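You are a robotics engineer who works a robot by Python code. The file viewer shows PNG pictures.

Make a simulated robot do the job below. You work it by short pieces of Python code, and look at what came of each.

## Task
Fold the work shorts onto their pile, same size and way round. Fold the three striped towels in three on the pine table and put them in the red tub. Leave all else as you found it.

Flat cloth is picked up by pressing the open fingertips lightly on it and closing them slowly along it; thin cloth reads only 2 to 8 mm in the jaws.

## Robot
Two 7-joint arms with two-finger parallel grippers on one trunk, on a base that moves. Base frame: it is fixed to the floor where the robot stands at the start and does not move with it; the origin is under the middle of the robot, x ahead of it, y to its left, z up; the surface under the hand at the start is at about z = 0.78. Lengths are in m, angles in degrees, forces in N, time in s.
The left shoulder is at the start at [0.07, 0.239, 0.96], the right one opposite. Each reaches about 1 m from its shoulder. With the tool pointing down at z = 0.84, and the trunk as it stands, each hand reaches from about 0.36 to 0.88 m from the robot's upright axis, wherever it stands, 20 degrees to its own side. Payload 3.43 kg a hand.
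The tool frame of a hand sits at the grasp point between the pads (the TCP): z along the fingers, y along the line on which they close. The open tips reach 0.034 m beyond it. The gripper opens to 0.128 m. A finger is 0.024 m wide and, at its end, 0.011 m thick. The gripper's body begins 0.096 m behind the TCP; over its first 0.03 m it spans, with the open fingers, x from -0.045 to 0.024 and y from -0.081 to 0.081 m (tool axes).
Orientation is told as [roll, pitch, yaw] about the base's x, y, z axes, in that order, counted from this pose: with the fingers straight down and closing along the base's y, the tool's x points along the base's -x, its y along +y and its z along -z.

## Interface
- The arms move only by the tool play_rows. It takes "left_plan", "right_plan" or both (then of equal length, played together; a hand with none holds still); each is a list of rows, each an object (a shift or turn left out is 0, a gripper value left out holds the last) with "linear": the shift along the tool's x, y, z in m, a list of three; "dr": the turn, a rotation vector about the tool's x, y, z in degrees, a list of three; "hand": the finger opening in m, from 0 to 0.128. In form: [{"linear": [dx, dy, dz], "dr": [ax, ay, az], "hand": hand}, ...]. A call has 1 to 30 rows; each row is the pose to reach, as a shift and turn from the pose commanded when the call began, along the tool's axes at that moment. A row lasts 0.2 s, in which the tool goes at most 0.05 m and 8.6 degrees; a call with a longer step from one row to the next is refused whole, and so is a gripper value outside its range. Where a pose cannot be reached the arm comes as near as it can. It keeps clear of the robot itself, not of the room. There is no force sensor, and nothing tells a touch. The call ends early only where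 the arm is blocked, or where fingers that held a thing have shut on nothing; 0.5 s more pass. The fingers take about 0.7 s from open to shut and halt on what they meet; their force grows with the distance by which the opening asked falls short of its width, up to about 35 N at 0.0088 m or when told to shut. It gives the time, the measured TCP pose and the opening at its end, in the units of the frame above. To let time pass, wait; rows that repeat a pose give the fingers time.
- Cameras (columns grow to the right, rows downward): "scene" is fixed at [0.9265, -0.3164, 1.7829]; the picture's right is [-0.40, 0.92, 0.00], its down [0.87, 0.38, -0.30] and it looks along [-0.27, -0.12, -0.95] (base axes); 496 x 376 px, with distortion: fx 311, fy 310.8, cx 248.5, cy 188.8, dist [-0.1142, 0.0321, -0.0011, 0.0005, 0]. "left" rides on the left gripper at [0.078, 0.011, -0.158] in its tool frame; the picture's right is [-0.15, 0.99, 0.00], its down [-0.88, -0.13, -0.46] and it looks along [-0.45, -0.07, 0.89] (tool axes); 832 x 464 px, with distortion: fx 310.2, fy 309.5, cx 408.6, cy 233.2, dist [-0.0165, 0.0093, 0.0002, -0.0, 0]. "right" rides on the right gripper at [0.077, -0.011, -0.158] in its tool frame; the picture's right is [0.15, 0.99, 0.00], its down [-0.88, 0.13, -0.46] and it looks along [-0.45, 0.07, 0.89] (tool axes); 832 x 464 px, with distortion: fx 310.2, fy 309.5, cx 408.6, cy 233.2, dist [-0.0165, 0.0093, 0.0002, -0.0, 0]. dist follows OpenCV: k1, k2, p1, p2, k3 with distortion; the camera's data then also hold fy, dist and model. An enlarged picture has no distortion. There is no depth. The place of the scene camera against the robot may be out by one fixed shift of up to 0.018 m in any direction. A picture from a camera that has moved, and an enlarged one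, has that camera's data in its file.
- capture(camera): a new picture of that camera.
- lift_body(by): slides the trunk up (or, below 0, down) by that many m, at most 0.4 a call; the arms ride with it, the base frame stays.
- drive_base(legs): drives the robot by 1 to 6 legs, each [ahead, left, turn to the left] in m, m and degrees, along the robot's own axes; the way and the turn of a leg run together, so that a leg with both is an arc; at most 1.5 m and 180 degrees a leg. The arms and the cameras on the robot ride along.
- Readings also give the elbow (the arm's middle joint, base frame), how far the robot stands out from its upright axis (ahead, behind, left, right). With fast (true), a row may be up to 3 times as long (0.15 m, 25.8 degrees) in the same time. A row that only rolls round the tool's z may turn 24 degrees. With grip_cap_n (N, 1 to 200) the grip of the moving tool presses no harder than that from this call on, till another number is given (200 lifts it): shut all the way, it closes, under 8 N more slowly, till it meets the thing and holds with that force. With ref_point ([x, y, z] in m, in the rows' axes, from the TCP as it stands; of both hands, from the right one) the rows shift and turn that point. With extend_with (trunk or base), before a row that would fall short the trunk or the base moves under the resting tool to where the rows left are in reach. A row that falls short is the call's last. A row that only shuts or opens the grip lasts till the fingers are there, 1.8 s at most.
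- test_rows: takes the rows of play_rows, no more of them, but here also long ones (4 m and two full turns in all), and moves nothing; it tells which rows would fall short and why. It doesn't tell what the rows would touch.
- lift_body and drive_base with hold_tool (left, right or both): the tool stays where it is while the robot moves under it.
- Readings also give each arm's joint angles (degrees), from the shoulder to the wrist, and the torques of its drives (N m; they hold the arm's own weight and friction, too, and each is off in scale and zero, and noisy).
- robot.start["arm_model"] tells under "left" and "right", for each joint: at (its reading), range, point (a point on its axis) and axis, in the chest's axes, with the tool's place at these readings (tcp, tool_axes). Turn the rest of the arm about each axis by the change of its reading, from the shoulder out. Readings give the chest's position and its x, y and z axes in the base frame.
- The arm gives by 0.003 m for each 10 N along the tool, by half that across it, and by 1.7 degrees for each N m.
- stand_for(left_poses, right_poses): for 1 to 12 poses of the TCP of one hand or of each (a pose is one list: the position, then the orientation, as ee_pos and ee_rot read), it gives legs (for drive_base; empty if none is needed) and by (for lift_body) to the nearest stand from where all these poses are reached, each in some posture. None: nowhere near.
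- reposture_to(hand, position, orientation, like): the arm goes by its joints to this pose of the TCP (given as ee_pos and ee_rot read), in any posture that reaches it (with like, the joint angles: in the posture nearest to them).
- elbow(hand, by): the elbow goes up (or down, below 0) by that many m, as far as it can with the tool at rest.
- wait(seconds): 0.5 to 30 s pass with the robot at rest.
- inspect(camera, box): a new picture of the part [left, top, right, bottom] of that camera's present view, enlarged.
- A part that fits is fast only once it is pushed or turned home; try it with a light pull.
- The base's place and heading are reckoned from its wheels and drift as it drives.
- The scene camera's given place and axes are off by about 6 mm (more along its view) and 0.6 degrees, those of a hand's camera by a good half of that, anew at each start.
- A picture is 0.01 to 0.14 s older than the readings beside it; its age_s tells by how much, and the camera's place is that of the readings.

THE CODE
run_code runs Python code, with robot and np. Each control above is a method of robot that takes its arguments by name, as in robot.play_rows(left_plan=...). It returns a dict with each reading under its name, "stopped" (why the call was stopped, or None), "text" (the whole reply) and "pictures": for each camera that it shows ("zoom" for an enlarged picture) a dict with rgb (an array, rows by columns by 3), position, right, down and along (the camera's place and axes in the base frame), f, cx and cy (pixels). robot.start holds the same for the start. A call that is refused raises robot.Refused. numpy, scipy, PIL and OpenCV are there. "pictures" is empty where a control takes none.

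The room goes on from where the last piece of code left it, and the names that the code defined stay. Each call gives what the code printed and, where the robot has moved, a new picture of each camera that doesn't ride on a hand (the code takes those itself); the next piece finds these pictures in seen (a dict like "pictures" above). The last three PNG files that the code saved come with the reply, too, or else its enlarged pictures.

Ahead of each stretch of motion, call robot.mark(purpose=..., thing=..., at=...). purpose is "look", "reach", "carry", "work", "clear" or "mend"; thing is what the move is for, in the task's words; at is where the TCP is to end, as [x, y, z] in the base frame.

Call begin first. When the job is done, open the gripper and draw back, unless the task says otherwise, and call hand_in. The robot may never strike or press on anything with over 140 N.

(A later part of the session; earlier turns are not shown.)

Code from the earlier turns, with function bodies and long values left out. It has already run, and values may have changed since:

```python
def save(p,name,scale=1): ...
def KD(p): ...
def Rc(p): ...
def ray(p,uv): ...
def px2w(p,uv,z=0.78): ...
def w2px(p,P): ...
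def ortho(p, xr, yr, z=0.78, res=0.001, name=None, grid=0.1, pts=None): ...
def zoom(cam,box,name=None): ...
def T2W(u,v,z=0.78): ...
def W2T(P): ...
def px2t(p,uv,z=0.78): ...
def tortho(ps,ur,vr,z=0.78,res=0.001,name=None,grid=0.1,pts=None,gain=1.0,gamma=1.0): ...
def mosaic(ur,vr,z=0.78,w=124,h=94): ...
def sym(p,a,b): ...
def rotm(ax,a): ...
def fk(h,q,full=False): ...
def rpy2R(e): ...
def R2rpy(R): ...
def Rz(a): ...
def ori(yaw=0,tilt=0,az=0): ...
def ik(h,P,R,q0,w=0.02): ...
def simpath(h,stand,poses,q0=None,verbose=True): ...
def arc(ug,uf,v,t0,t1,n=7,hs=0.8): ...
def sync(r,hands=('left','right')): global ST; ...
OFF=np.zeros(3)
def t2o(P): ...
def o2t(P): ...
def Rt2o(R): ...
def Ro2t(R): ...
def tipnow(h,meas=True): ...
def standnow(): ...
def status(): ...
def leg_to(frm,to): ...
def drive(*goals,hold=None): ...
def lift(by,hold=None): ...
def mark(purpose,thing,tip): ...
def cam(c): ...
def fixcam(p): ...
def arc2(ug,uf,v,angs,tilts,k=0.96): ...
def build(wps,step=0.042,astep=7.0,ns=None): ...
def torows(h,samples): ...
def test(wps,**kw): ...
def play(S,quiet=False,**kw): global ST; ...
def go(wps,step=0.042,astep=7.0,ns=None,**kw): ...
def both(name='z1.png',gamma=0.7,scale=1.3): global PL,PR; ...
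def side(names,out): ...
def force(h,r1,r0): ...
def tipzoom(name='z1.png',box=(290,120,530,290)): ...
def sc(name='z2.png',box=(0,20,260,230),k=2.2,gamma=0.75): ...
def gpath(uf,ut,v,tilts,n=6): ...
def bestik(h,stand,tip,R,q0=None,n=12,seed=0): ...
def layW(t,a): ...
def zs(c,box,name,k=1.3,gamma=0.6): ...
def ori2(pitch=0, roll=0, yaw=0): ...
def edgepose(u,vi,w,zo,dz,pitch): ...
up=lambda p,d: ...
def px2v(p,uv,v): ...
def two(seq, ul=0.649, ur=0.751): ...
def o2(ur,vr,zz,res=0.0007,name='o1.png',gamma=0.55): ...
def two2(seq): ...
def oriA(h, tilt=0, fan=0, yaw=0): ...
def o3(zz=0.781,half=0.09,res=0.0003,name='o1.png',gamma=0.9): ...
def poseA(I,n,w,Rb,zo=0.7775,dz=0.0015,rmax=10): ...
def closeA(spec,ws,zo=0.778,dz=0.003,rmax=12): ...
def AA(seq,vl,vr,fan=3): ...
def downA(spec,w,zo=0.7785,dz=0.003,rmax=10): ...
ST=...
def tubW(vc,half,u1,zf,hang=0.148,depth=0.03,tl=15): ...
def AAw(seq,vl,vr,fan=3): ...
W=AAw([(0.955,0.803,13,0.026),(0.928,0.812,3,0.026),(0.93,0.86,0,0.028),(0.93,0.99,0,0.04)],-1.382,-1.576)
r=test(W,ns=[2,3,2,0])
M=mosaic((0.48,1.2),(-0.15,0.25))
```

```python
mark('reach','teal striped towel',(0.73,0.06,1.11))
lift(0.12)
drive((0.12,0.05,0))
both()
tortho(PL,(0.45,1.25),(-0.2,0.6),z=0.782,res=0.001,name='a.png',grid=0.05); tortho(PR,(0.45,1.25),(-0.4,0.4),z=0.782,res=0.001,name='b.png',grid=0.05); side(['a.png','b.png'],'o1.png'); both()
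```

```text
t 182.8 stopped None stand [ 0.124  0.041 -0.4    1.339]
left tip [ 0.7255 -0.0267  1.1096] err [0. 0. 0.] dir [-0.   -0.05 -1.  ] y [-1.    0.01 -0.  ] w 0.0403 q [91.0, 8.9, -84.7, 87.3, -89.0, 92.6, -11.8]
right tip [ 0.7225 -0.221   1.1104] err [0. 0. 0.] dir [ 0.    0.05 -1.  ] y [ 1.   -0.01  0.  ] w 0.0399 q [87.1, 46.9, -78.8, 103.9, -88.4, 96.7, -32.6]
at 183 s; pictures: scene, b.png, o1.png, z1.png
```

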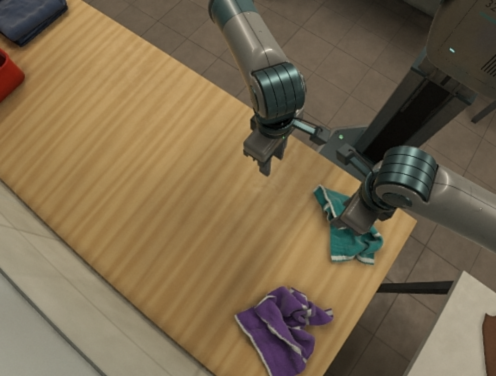

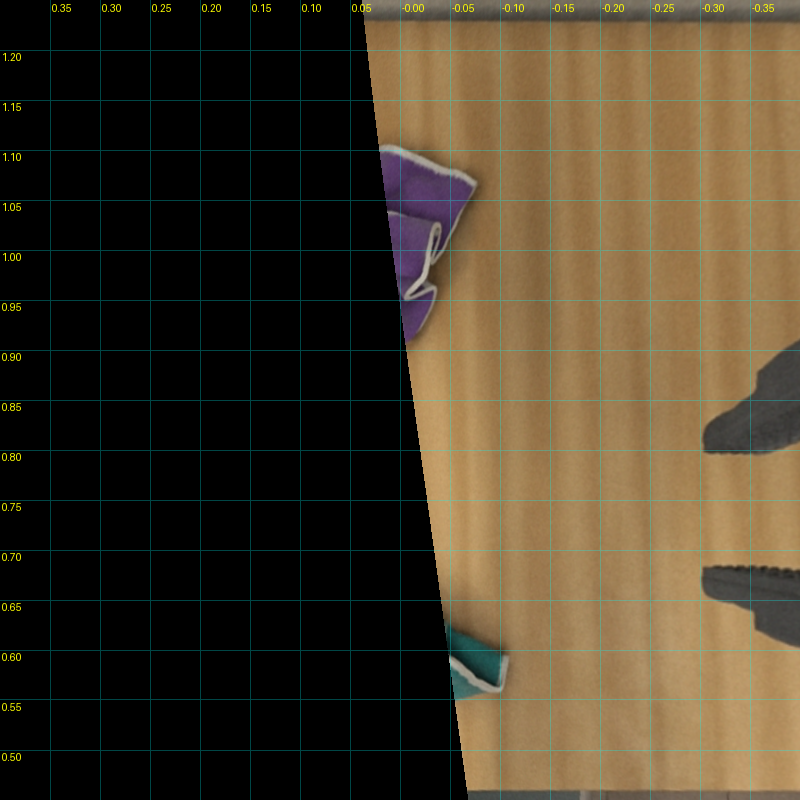

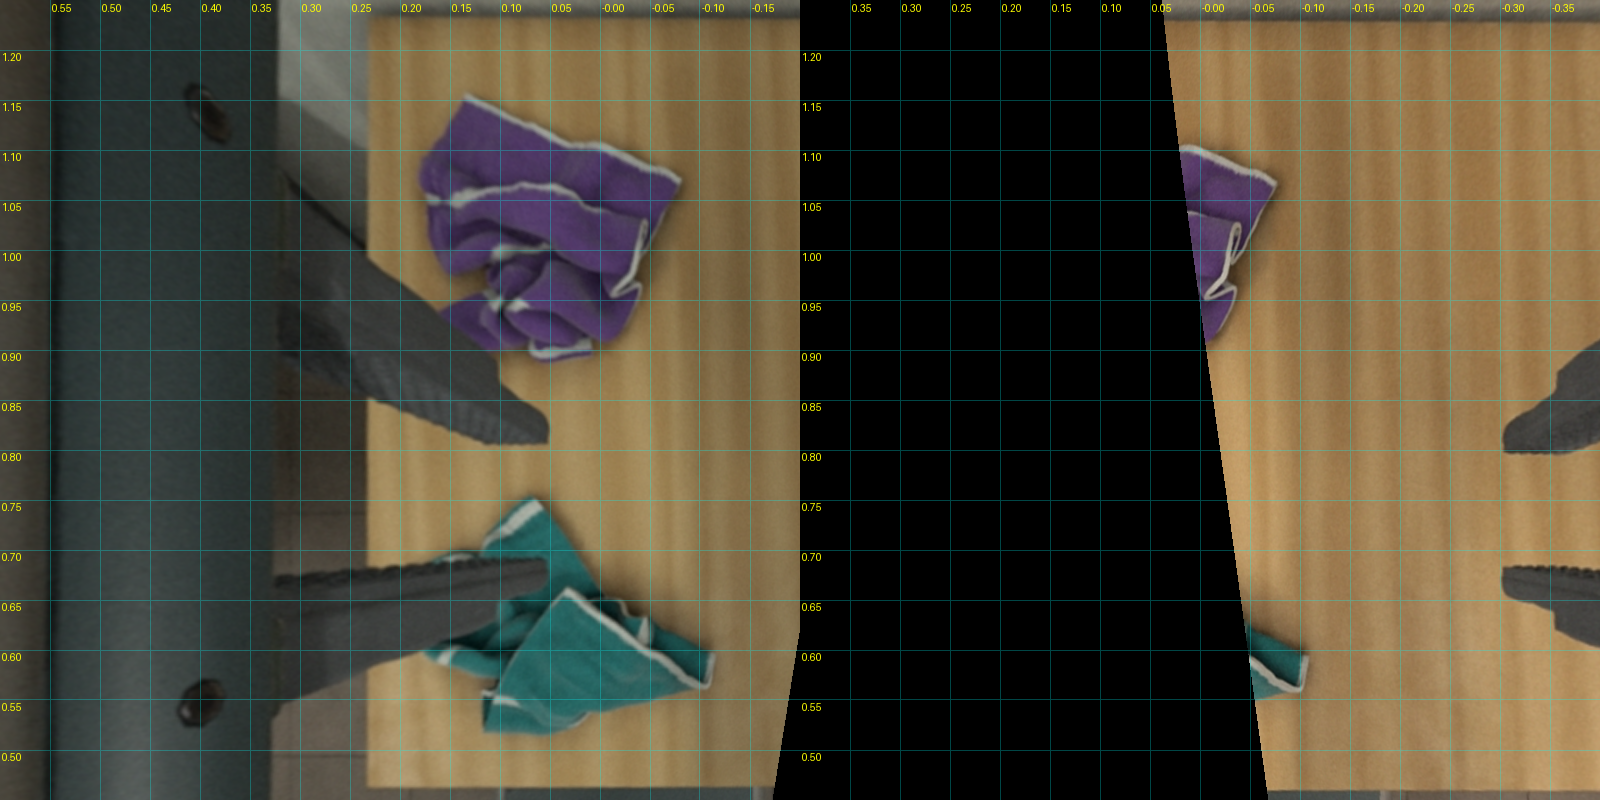

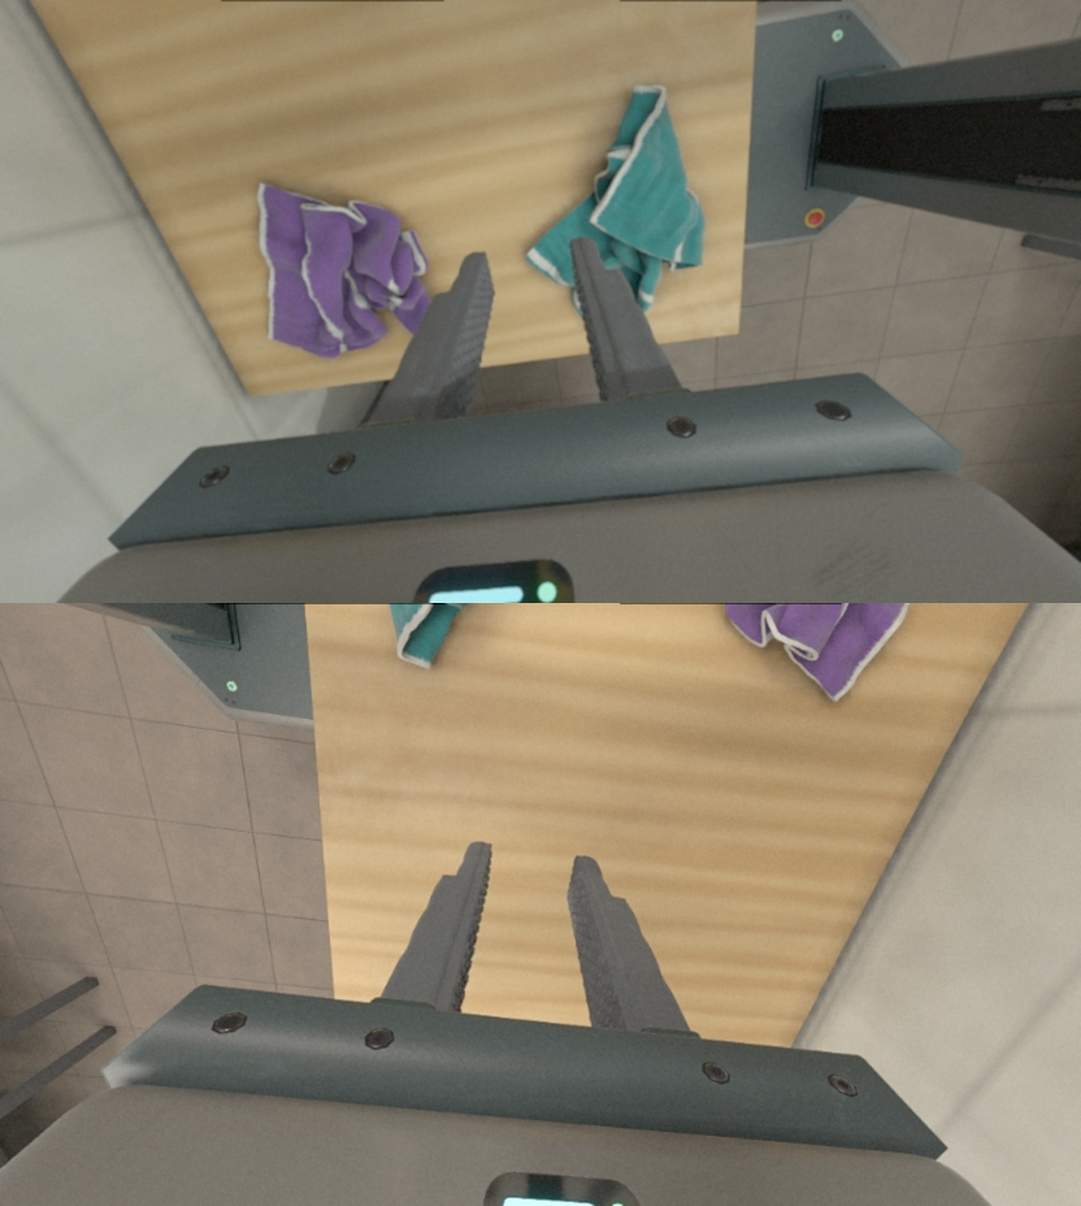

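```python
OFF[:2]+=[-0.005,-0.011]
W={'left':[((0.71,0.22,1.0),oriA('left',0,3,12),0.04),((0.69,0.30,0.89),oriA('left',0,4,24),0.036)],
   'right':[((0.73,-0.01,0.93),oriA('right',0,2,24),0.038),((0.736,0.085,0.82),oriA('right',0,0,44),0.036)]}
r=test(W)
if 'short' not in r['text']:
    mark('reach','teal striped towel',(0.736,0.085,0.82))
    go(W); both(); o3(0.784); both(); z=sc(box=(290,160,420,290))
```

```text
10 rows; every row is in reach
t 186.2 stopped None stand [ 0.129  0.052 -0.4    1.338]
left tip [0.6903 0.3007 0.8894] err [ 0.3  0.7 -0.6] dir [ 0.03 -0.06 -1.  ] y [-0.91 -0.41  0.  ] w 0.0374 q [71.1, 48.6, -91.9, 107.3, -106.8, 74.6, -5.1]
right tip [0.7365 0.0855 0.8198] err [ 0.5  0.5 -0.2] dir [-0. -0. -1.] y [ 0.72  0.69 -0.  ] w 0.037 q [67.9, 7.2, -94.4, 74.9, -110.0, 77.8, -63.5]
at 186 s; pictures: scene, o1.png, z1.png, z2.png
```

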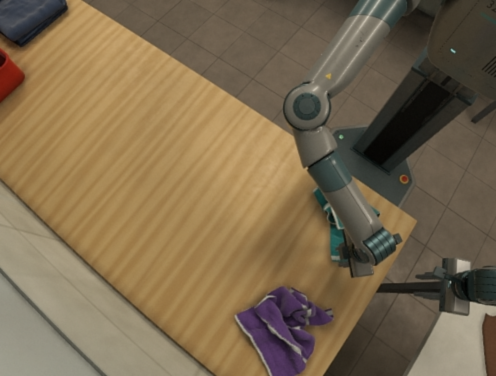

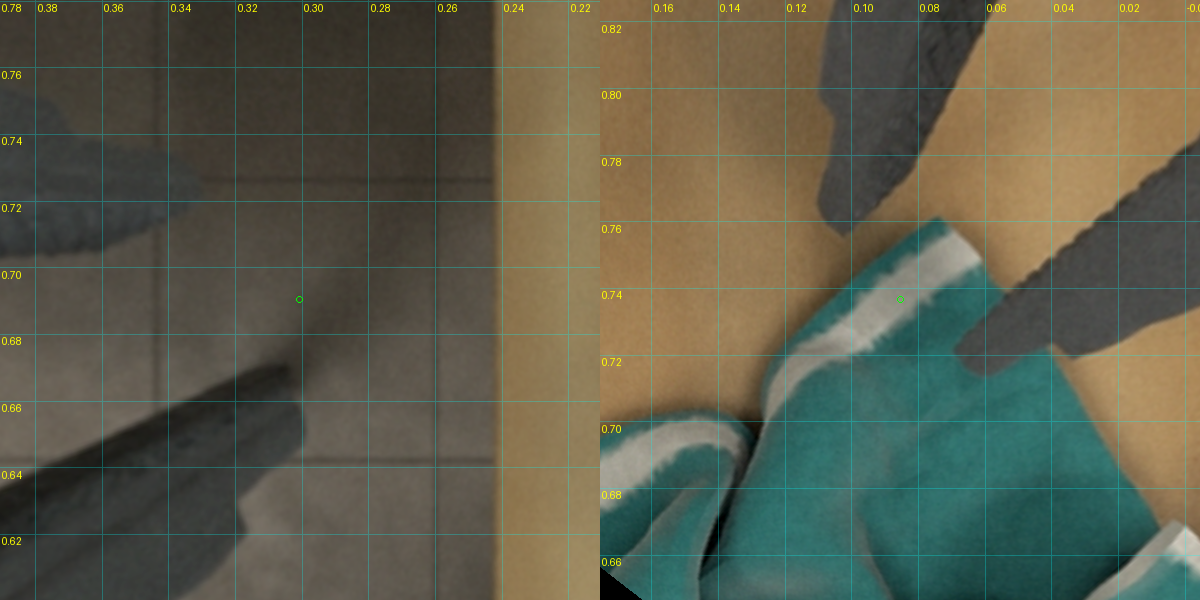

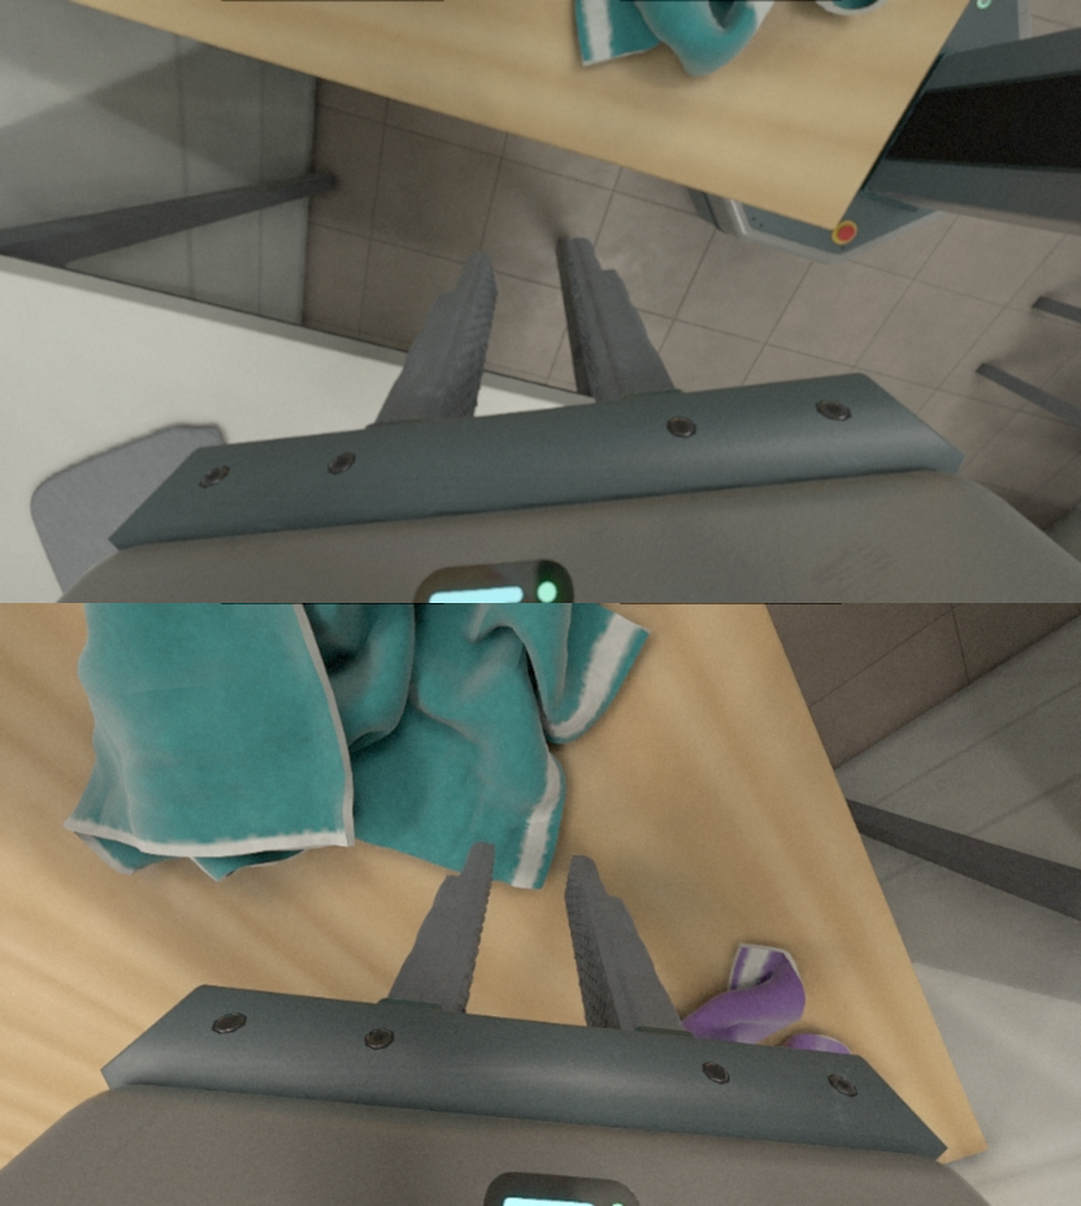

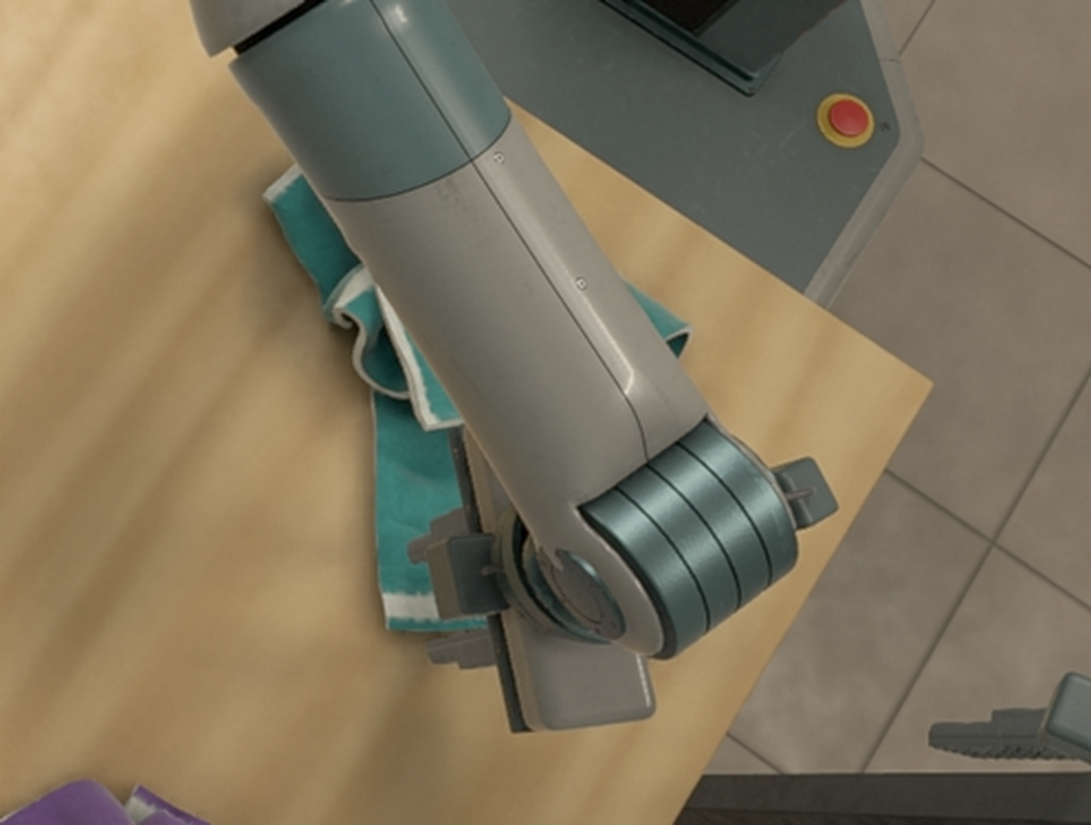

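```python
spec={'right':((0.727,0.0685),(0.78,0.62),oriA('right',0,0,38.5))}
W=downA(spec,0.036,zo=0.7788,dz=0.0012); Wc=closeA(spec,[0.029,0.021,0.013],zo=0.7788,dz=0.0012,rmax=6)
r=test({h:W[h]+Wc[h] for h in W},ns=[2,2,1,2,2,2]); r0=ST
if 'short' not in r['text']:
    r1=go(W,ns=[2,2]); print([force(h,r1,r0).round(1) for h in W]); _=zs('right',(320,130,500,250),'z2.png',1,0.8)
    mark('work','teal striped towel',(0.73,0.07,0.78))
    go(Wc,ns=[1,2,2,2]); _=zs('right',(320,130,500,250),'z1.png',1,0.8)
```

```text
11 rows; every row is in reach
t 187.3 stopped None stand [ 0.129  0.052 -0.5    1.338]
left tip [0.6894 0.3004 0.8897] err [-0.6  0.4 -0.3] dir [ 0.03 -0.06 -1.  ] y [-0.91 -0.41  0.  ] w 0.0374 q [71.1, 48.6, -91.9, 107.4, -106.9, 74.6, -5.0]
right tip [0.7422 0.0797 0.7825] err [1.1 0.  3.1] dir [-0.03 -0.02 -1.  ] y [ 0.78  0.62 -0.04] w 0.037 q [65.2, 4.8, -94.8, 66.7, -109.7, 76.3, -63.3]
[array([-0.8, -1.4,  8.3])]
t 189.1 stopped None stand [ 0.129  0.052 -0.4    1.338]
left tip [0.6895 0.3005 0.8895] err [-0.5  0.5 -0.5] dir [ 0.03 -0.06 -1.  ] y [-0.91 -0.41  0.  ] w 0.0374 q [71.1, 48.6, -91.9, 107.4, -106.8, 74.6, -5.0]
right tip [0.7319 0.0724 0.7826] err [2.6 2.  3.5] dir [-0.07 -0.05 -1.  ] y [ 0.78  0.62 -0.09] w 0.0076 q [65.3, 4.7, -95.1, 66.6, -108.3, 78.5, -63.5]
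at 189 s; pictures: scene, z2.png, z1.png
```

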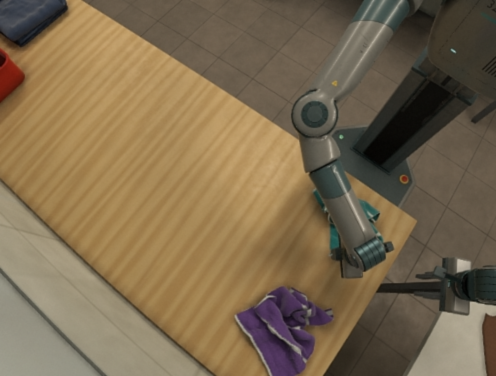

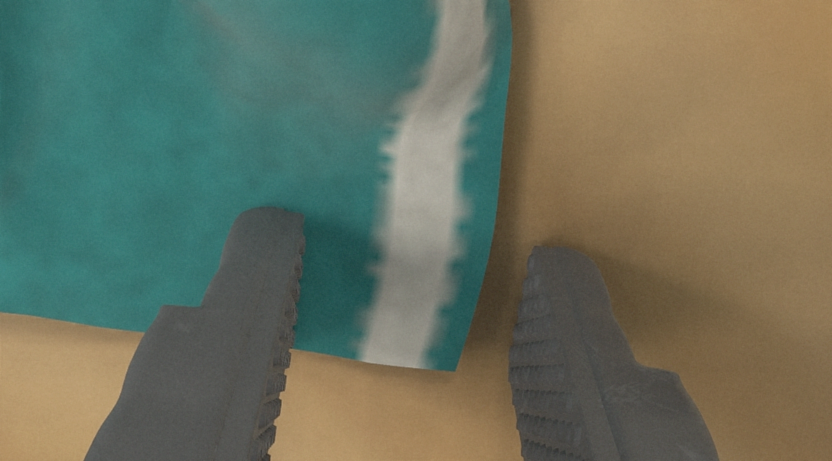

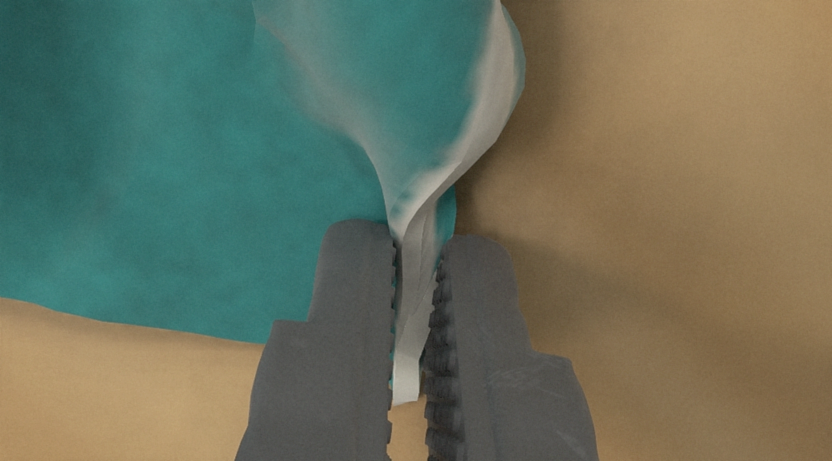

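```python
W={'left':[((0.69,0.28,0.88),oriA('left',0,3,22),0.036),((0.685,0.175,0.83),oriA('left',0,1,20),0.036)],
   'right':[((0.75,0.045,0.805),oriA('right',0,6,32)),((0.785,0.0,0.815),oriA('right',0,14,22))]}
r=test(W,step=0.025)
if 'short' not in r['text']:
    mark('reach','teal striped towel',(0.685,0.175,0.83))
    go(W,step=0.025); both(); o3(0.784); both(); z=sc(box=(290,160,420,290))
```

```text
7 rows; every row is in reach
t 190.9 stopped None stand [ 0.129  0.052 -0.4    1.338]
left tip [0.6856 0.1745 0.8301] err [ 0.6 -0.5  0.1] dir [ 0.01 -0.01 -1.  ] y [-0.94 -0.34 -0.  ] w 0.0374 q [66.8, 31.1, -94.3, 100.2, -113.3, 77.1, 2.8]
right tip [ 0.7862 -0.0009  0.8147] err [ 1.2 -0.9 -0.3] dir [-0.09  0.22 -0.97] y [0.93 0.38 0.  ] w 0.0046 q [64.4, 18.1, -84.8, 67.7, -98.9, 71.7, -65.0]
at 191 s; pictures: scene, o1.png, z1.png, z2.png
```

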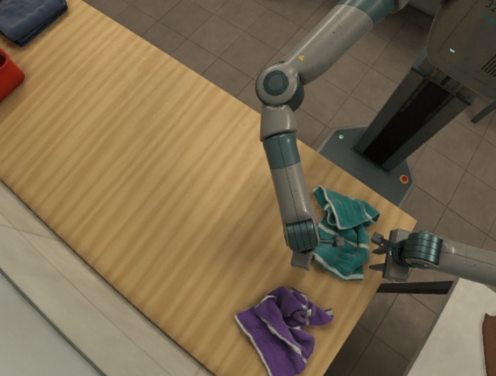

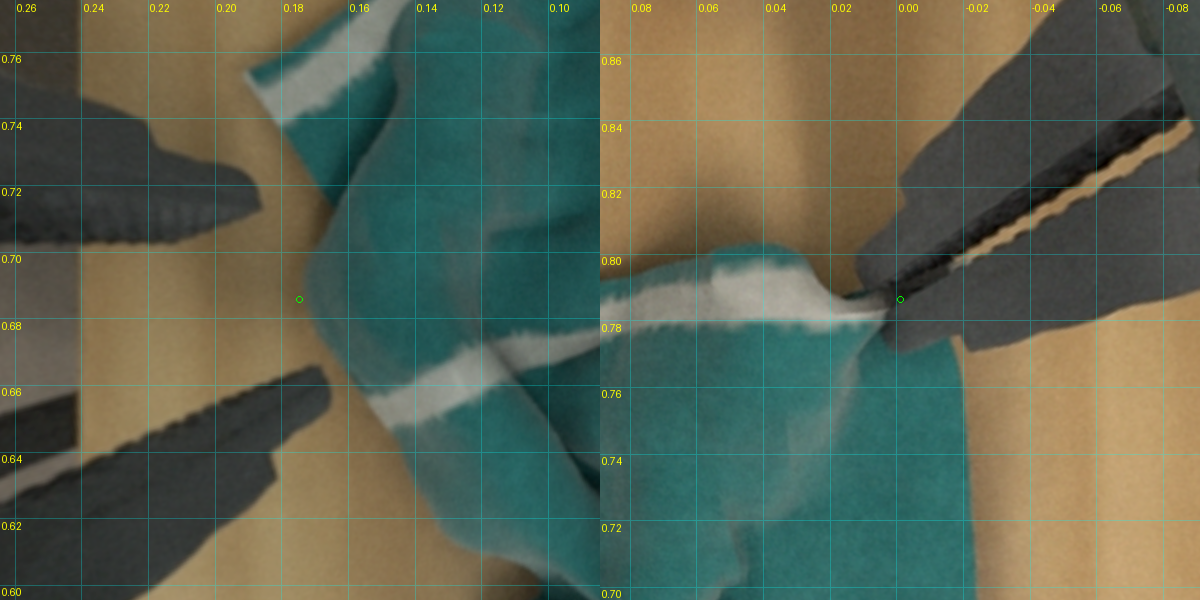

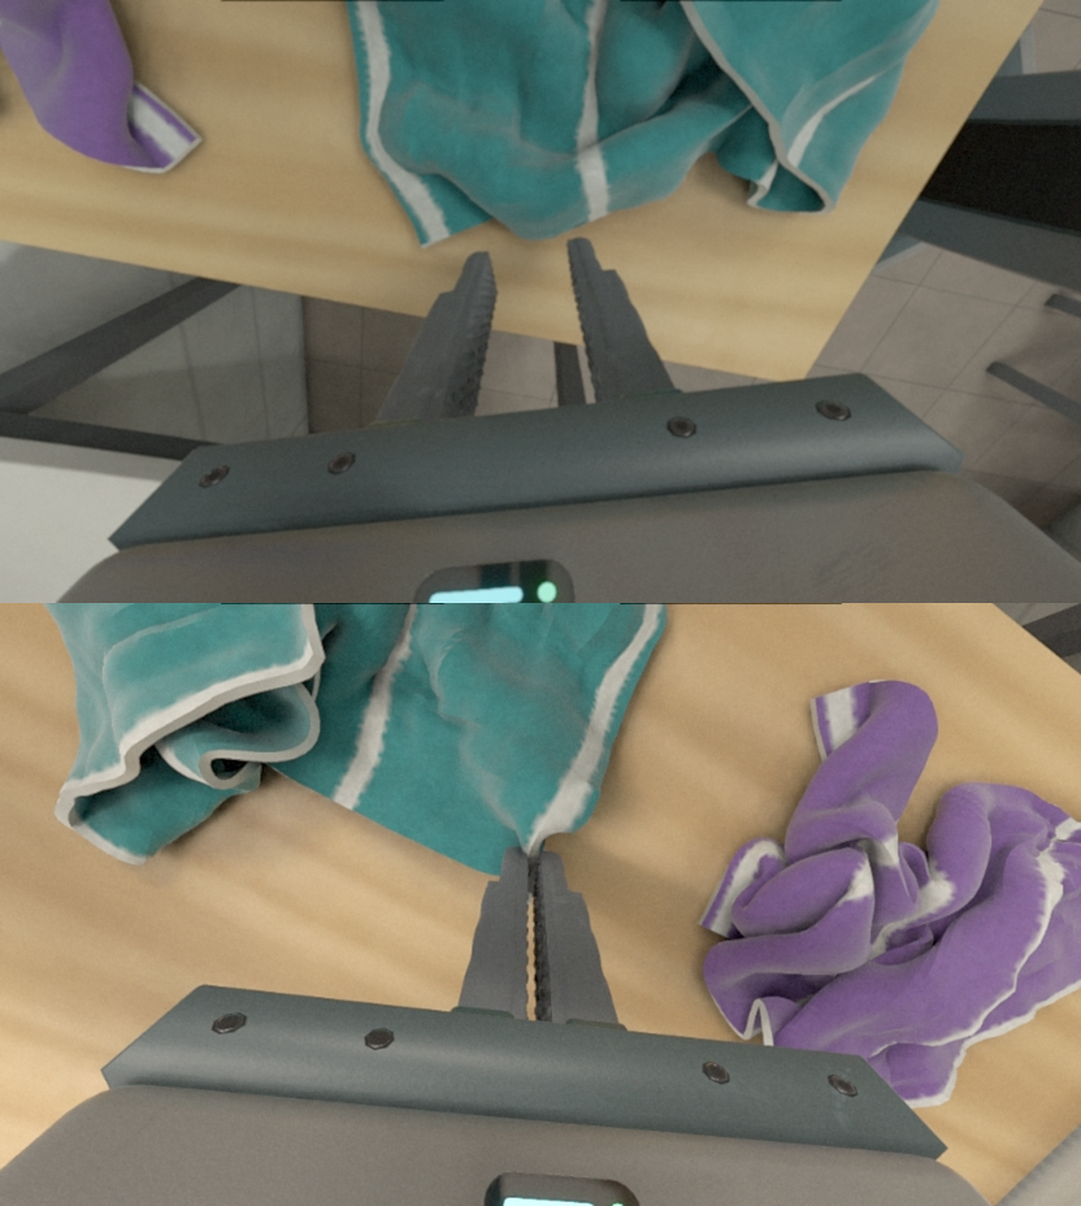

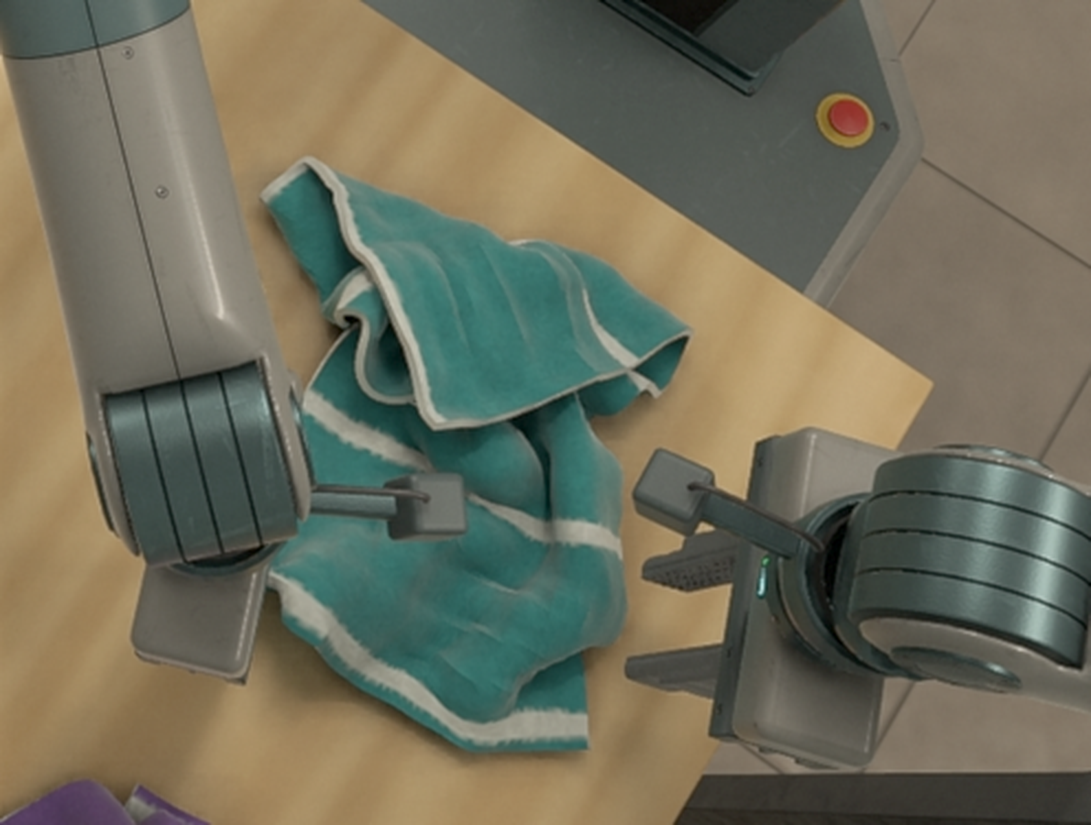

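```python
A2=np.array([0.754,0.191]); e=np.array([0.53,-0.85]); n=np.array([0.85,0.53])
I=A2+0.0135*e-0.025*n
spec={'left':(I,n,oriA('left',0,0,32))}
W=downA(spec,0.032,zo=0.7788,dz=0.0012); Wc=closeA(spec,[0.026,0.02,0.013],zo=0.7788,dz=0.0012,rmax=6)
W['left'][0]=up(W['left'][1],0.03)
r=test({h:W[h]+Wc[h] for h in W},ns=[3,3,1,2,2,2]); r0=ST
if 'short' not in r['text']:
    mark('reach','teal striped towel',(0.754,0.175,0.78))
    r1=go(W,ns=[3,3]); print([force(h,r1,r0).round(1) for h in W]); _=zs('left',(320,130,500,250),'z2.png',1,0.8)
```

```text
13 rows; every row is in reach
t 192.8 stopped None stand [ 0.129  0.052 -0.4    1.338]
left tip [0.7535 0.1737 0.7826] err [ 0.  -1.1  3.2] dir [-0.04 -0.02 -1.  ] y [-0.85 -0.53  0.04] w 0.0317 q [64.1, 24.2, -91.7, 78.2, -108.9, 73.5, -0.9]
right tip [ 7.856e-01 -5.000e-04  8.151e-01] err [ 0.6 -0.5  0.1] dir [-0.09  0.22 -0.97] y [0.93 0.37 0.  ] w 0.0046 q [64.4, 18.1, -84.8, 67.6, -98.8, 71.6, -65.1]
[array([-1.3,  0.4,  4.4])]
at 193 s; pictures: scene, z2.png
```

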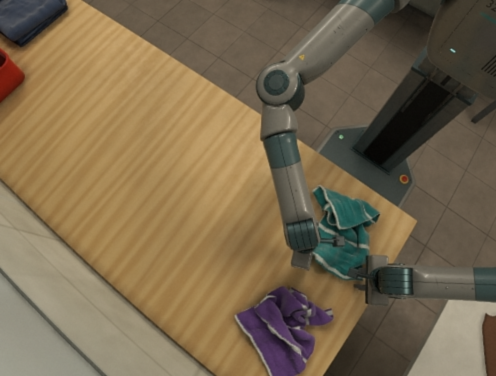

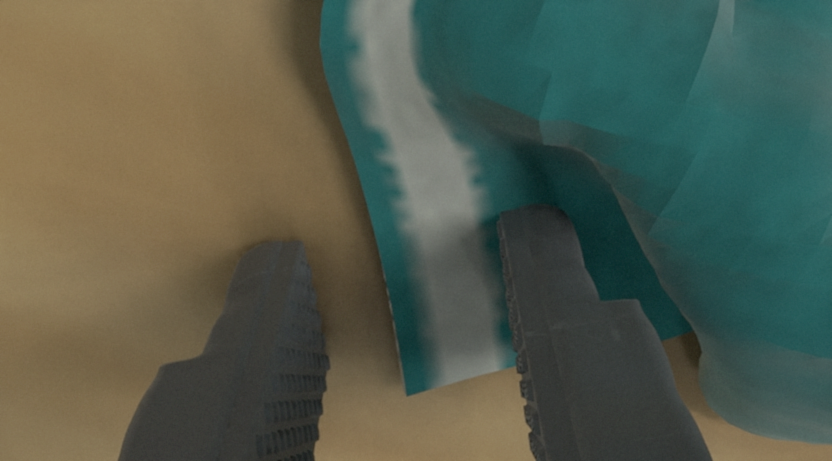

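```python
mark('work','teal striped towel',(0.745,0.168,0.78))
go(Wc,ns=[1,2,2,2]); _=zs('left',(320,130,500,250),'z3.png',1,0.8)
W={'left':[((0.745,0.168,0.81),oriA('left',0,3,26)),((0.73,0.16,0.92),oriA('left',0,7,8)),((0.70,0.145,1.05),oriA('left',0,7,0))],
   'right':[((0.782,-0.005,0.825),oriA('right',0,13,20)),((0.745,-0.022,0.92),oriA('right',0,8,6)),((0.70,-0.041,1.05),oriA('right',0,7,0))]}
r=test(W,step=0.03)
if 'short' not in r['text']:
    mark('work','teal striped towel',(0.70,0.05,1.05))
    go(W,step=0.03); both(); z=sc(box=(270,110,450,290))
```

```text
t 194.7 stopped None stand [ 0.129  0.052 -0.4    1.338]
left tip [0.746  0.1676 0.7845] err [ 3.6 -0.3  5.4] dir [-0.07 -0.05 -1.  ] y [-0.84 -0.53  0.08] w 0.0059 q [63.8, 24.4, -90.9, 78.3, -106.8, 73.7, -1.7]
right tip [ 0.7856 -0.0009  0.8152] err [ 0.6 -0.9  0.2] dir [-0.09  0.22 -0.97] y [0.93 0.37 0.  ] w 0.0046 q [64.4, 18.2, -84.8, 67.7, -98.8, 71.6, -65.1]
10 rows; every row is in reach
t 197.3 stopped None stand [ 0.129  0.052 -0.4    1.338]
left tip [0.7001 0.1444 1.0503] err [ 0.1 -0.6  0.3] dir [ 0.   -0.12 -0.99] y [-1. -0. -0.] w 0.0027 q [84.6, 32.9, -85.4, 108.1, -92.4, 86.4, -14.7]
right tip [ 0.7003 -0.0416  1.0497] err [ 0.3 -0.6 -0.3] dir [-0.    0.12 -0.99] y [1. 0. 0.] w 0.0044 q [80.1, 31.4, -79.2, 107.2, -94.7, 90.9, -15.7]
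at 198 s; pictures: scene, z3.png, z1.png, z2.png
```

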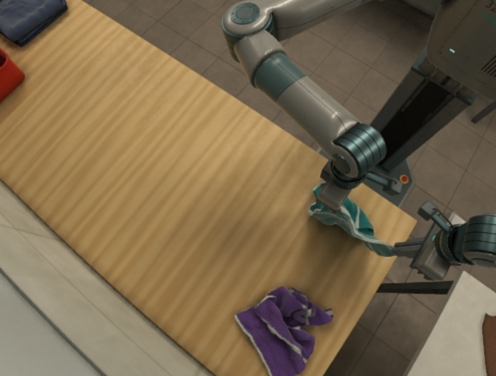

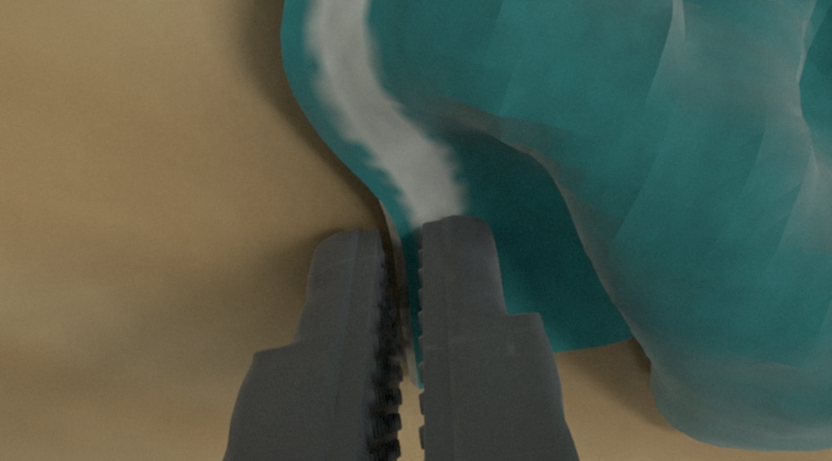

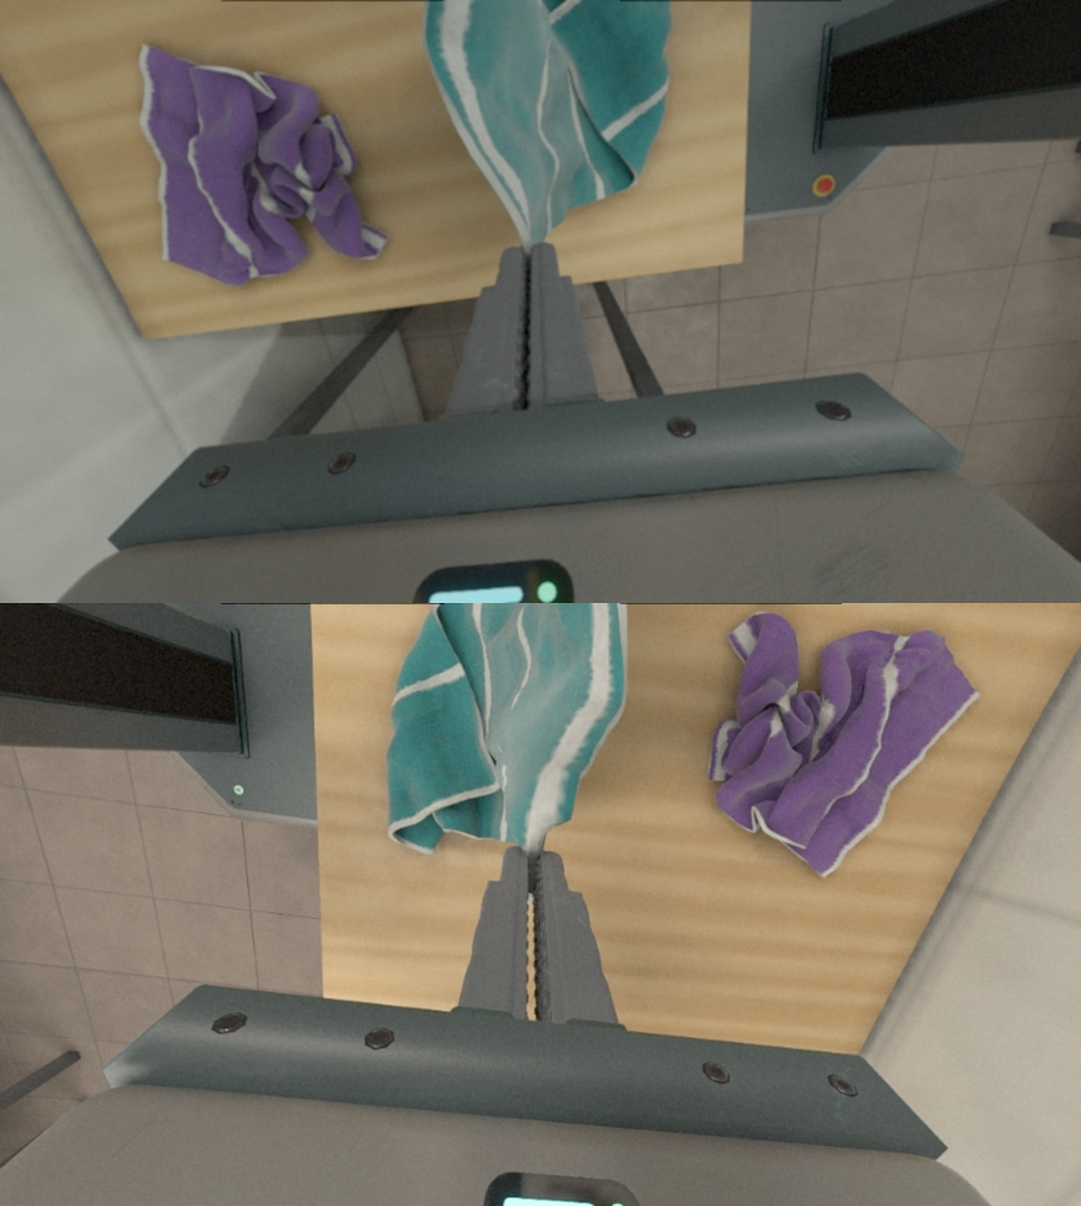

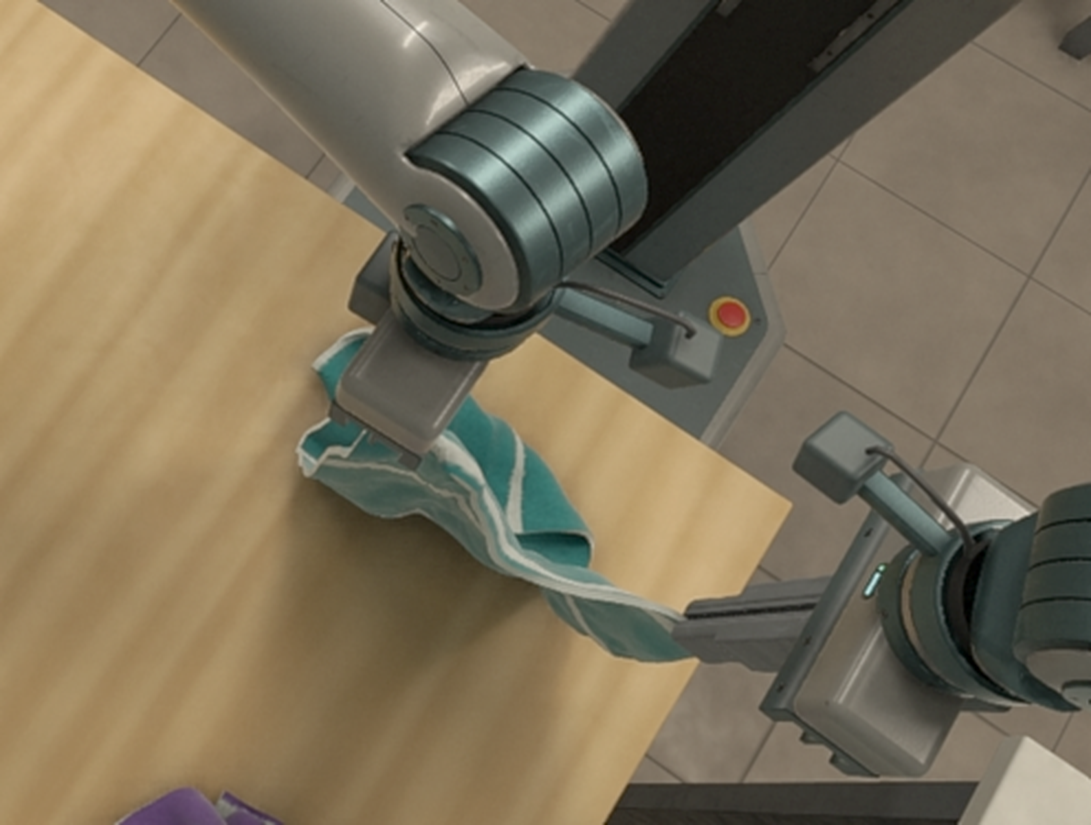

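```python
W={'left':[((0.68,0.145,1.20),oriA('left',0,6,0)),((0.68,0.145,1.34),oriA('left',0,5,0))],
   'right':[((0.68,-0.052,1.20),oriA('right',0,6,0)),((0.68,-0.055,1.34),oriA('right',0,5,0))]}
r=test(W,step=0.03)
if 'short' not in r['text']:
    mark('work','teal striped towel',(0.68,0.045,1.34))
    go(W,step=0.03); both(); z=sc(box=(270,90,496,320))
```

```text
10 rows; every row is in reach
t 201.0 stopped None stand [ 0.129  0.052 -0.4    1.339]
left tip [0.6795 0.1445 1.3399] err [-0.5 -0.5 -0.1] dir [ 0.   -0.09 -1.  ] y [-1.  0. -0.] w 0.0027 q [114.0, 29.0, -81.3, 97.2, -64.6, 101.5, -16.0]
right tip [ 0.6806 -0.0556  1.3402] err [ 0.6 -0.6  0.2] dir [ 0.    0.09 -1.  ] y [ 1. -0.  0.] w 0.0044 q [114.3, 29.6, -81.9, 97.0, -64.4, 101.4, -17.5]
at 204 s; pictures: scene, z1.png, z2.png
```

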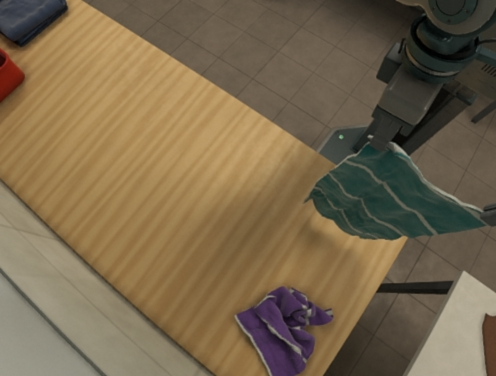

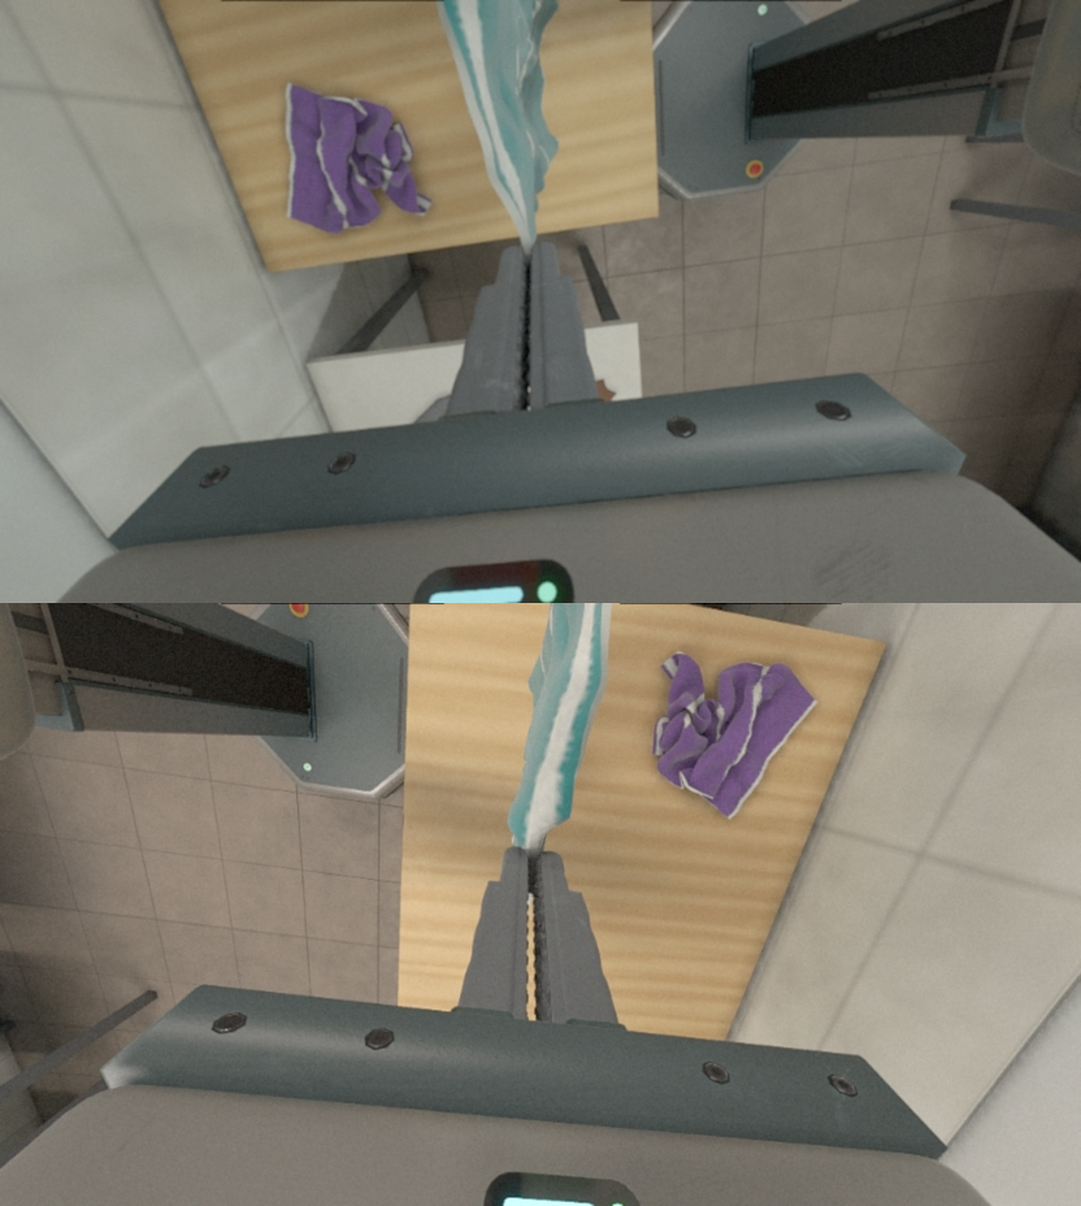

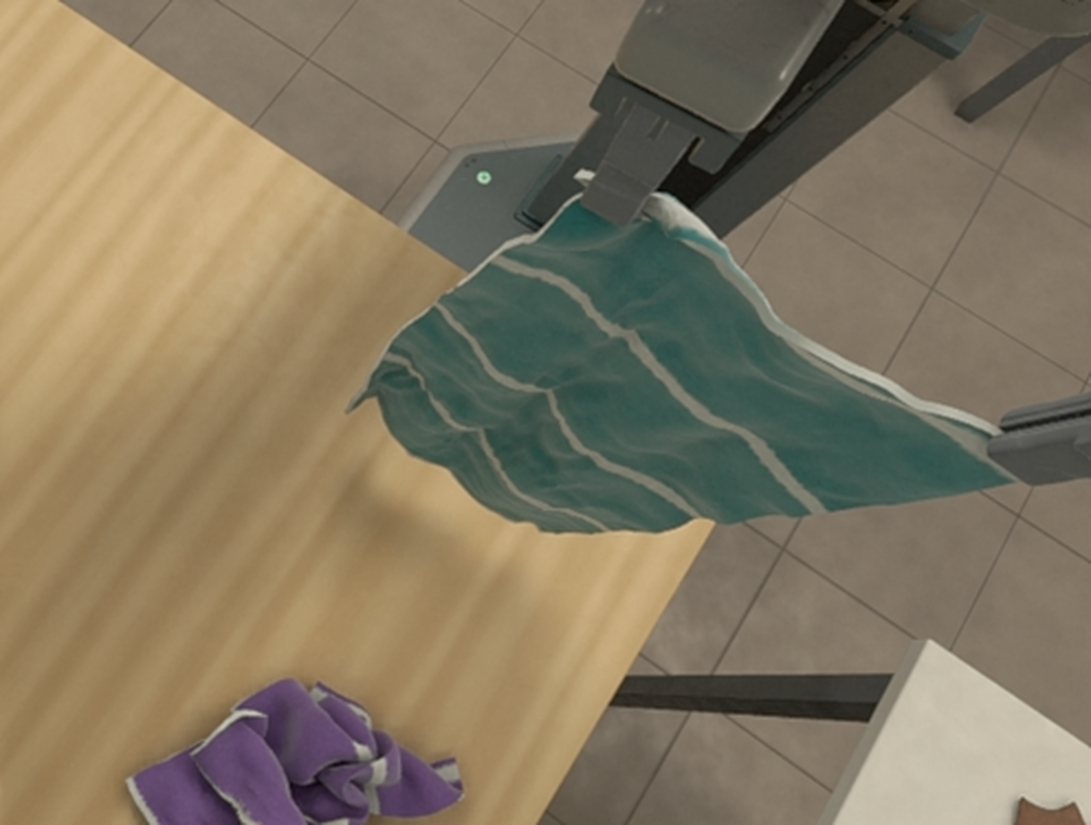

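```python
def px2u(p,uv,u):
    d=W2T(ray(p,uv)); o=W2T(np.array(p['position'])); return o+d*((u-o[0])/d[:,0])[:,None]
pts=np.array([[578,178],[1020,480],[490,260],[822,511],[438,303],[695,519],[388,354],[605,529],[347,412],[410,452],[490,508],[540,530]])/2.2
print(px2u(z,pts,0.68)[:,1:].round(3))
```

```text
[[-0.072  1.341]
 [ 0.162  1.326]
 [-0.082  1.226]
 [ 0.152  1.194]
 [-0.092  1.136]
 [ 0.133  1.079]
 [-0.1    1.004]
 [ 0.118  0.959]
 [-0.102  0.811]
 [-0.032  0.823]
 [ 0.056  0.825]
 [ 0.097  0.859]]
at 204 s; pictures: none, as the robot has not moved
```

```python
mark('carry','teal striped towel',(0.79,-0.40,1.34))
drive((0.245,-0.39,0))
vl=tipnow('left',False)[0][1]; vr=tipnow('right',False)[0][1]; print(vl,vr)
W=AA([(0.95,1.335,3),(1.025,1.305,5),(0.975,1.258,5),(0.81,1.10,5),(0.66,0.96,3)],vl,vr,5)
r=test(W,step=0.028)
```

```text
t 207.4 stopped None stand [ 0.244 -0.397 -0.1    1.339]
left tip [ 0.7963 -0.2997  1.3399] err [0. 0. 0.] dir [-0.   -0.09 -1.  ] y [-1. -0.  0.] w 0.0027 q [114.0, 28.8, -81.3, 97.0, -64.4, 101.7, -16.0]
right tip [ 0.7981 -0.4998  1.3398] err [0. 0. 0.] dir [-0.    0.08 -1.  ] y [1.   0.01 0.  ] w 0.0044 q [114.4, 29.4, -82.0, 96.9, -64.4, 101.7, -17.6]
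-0.29969801007019337 -0.49978695591073463
27 rows; every row is in reach
at 208 s; pictures: scene
```

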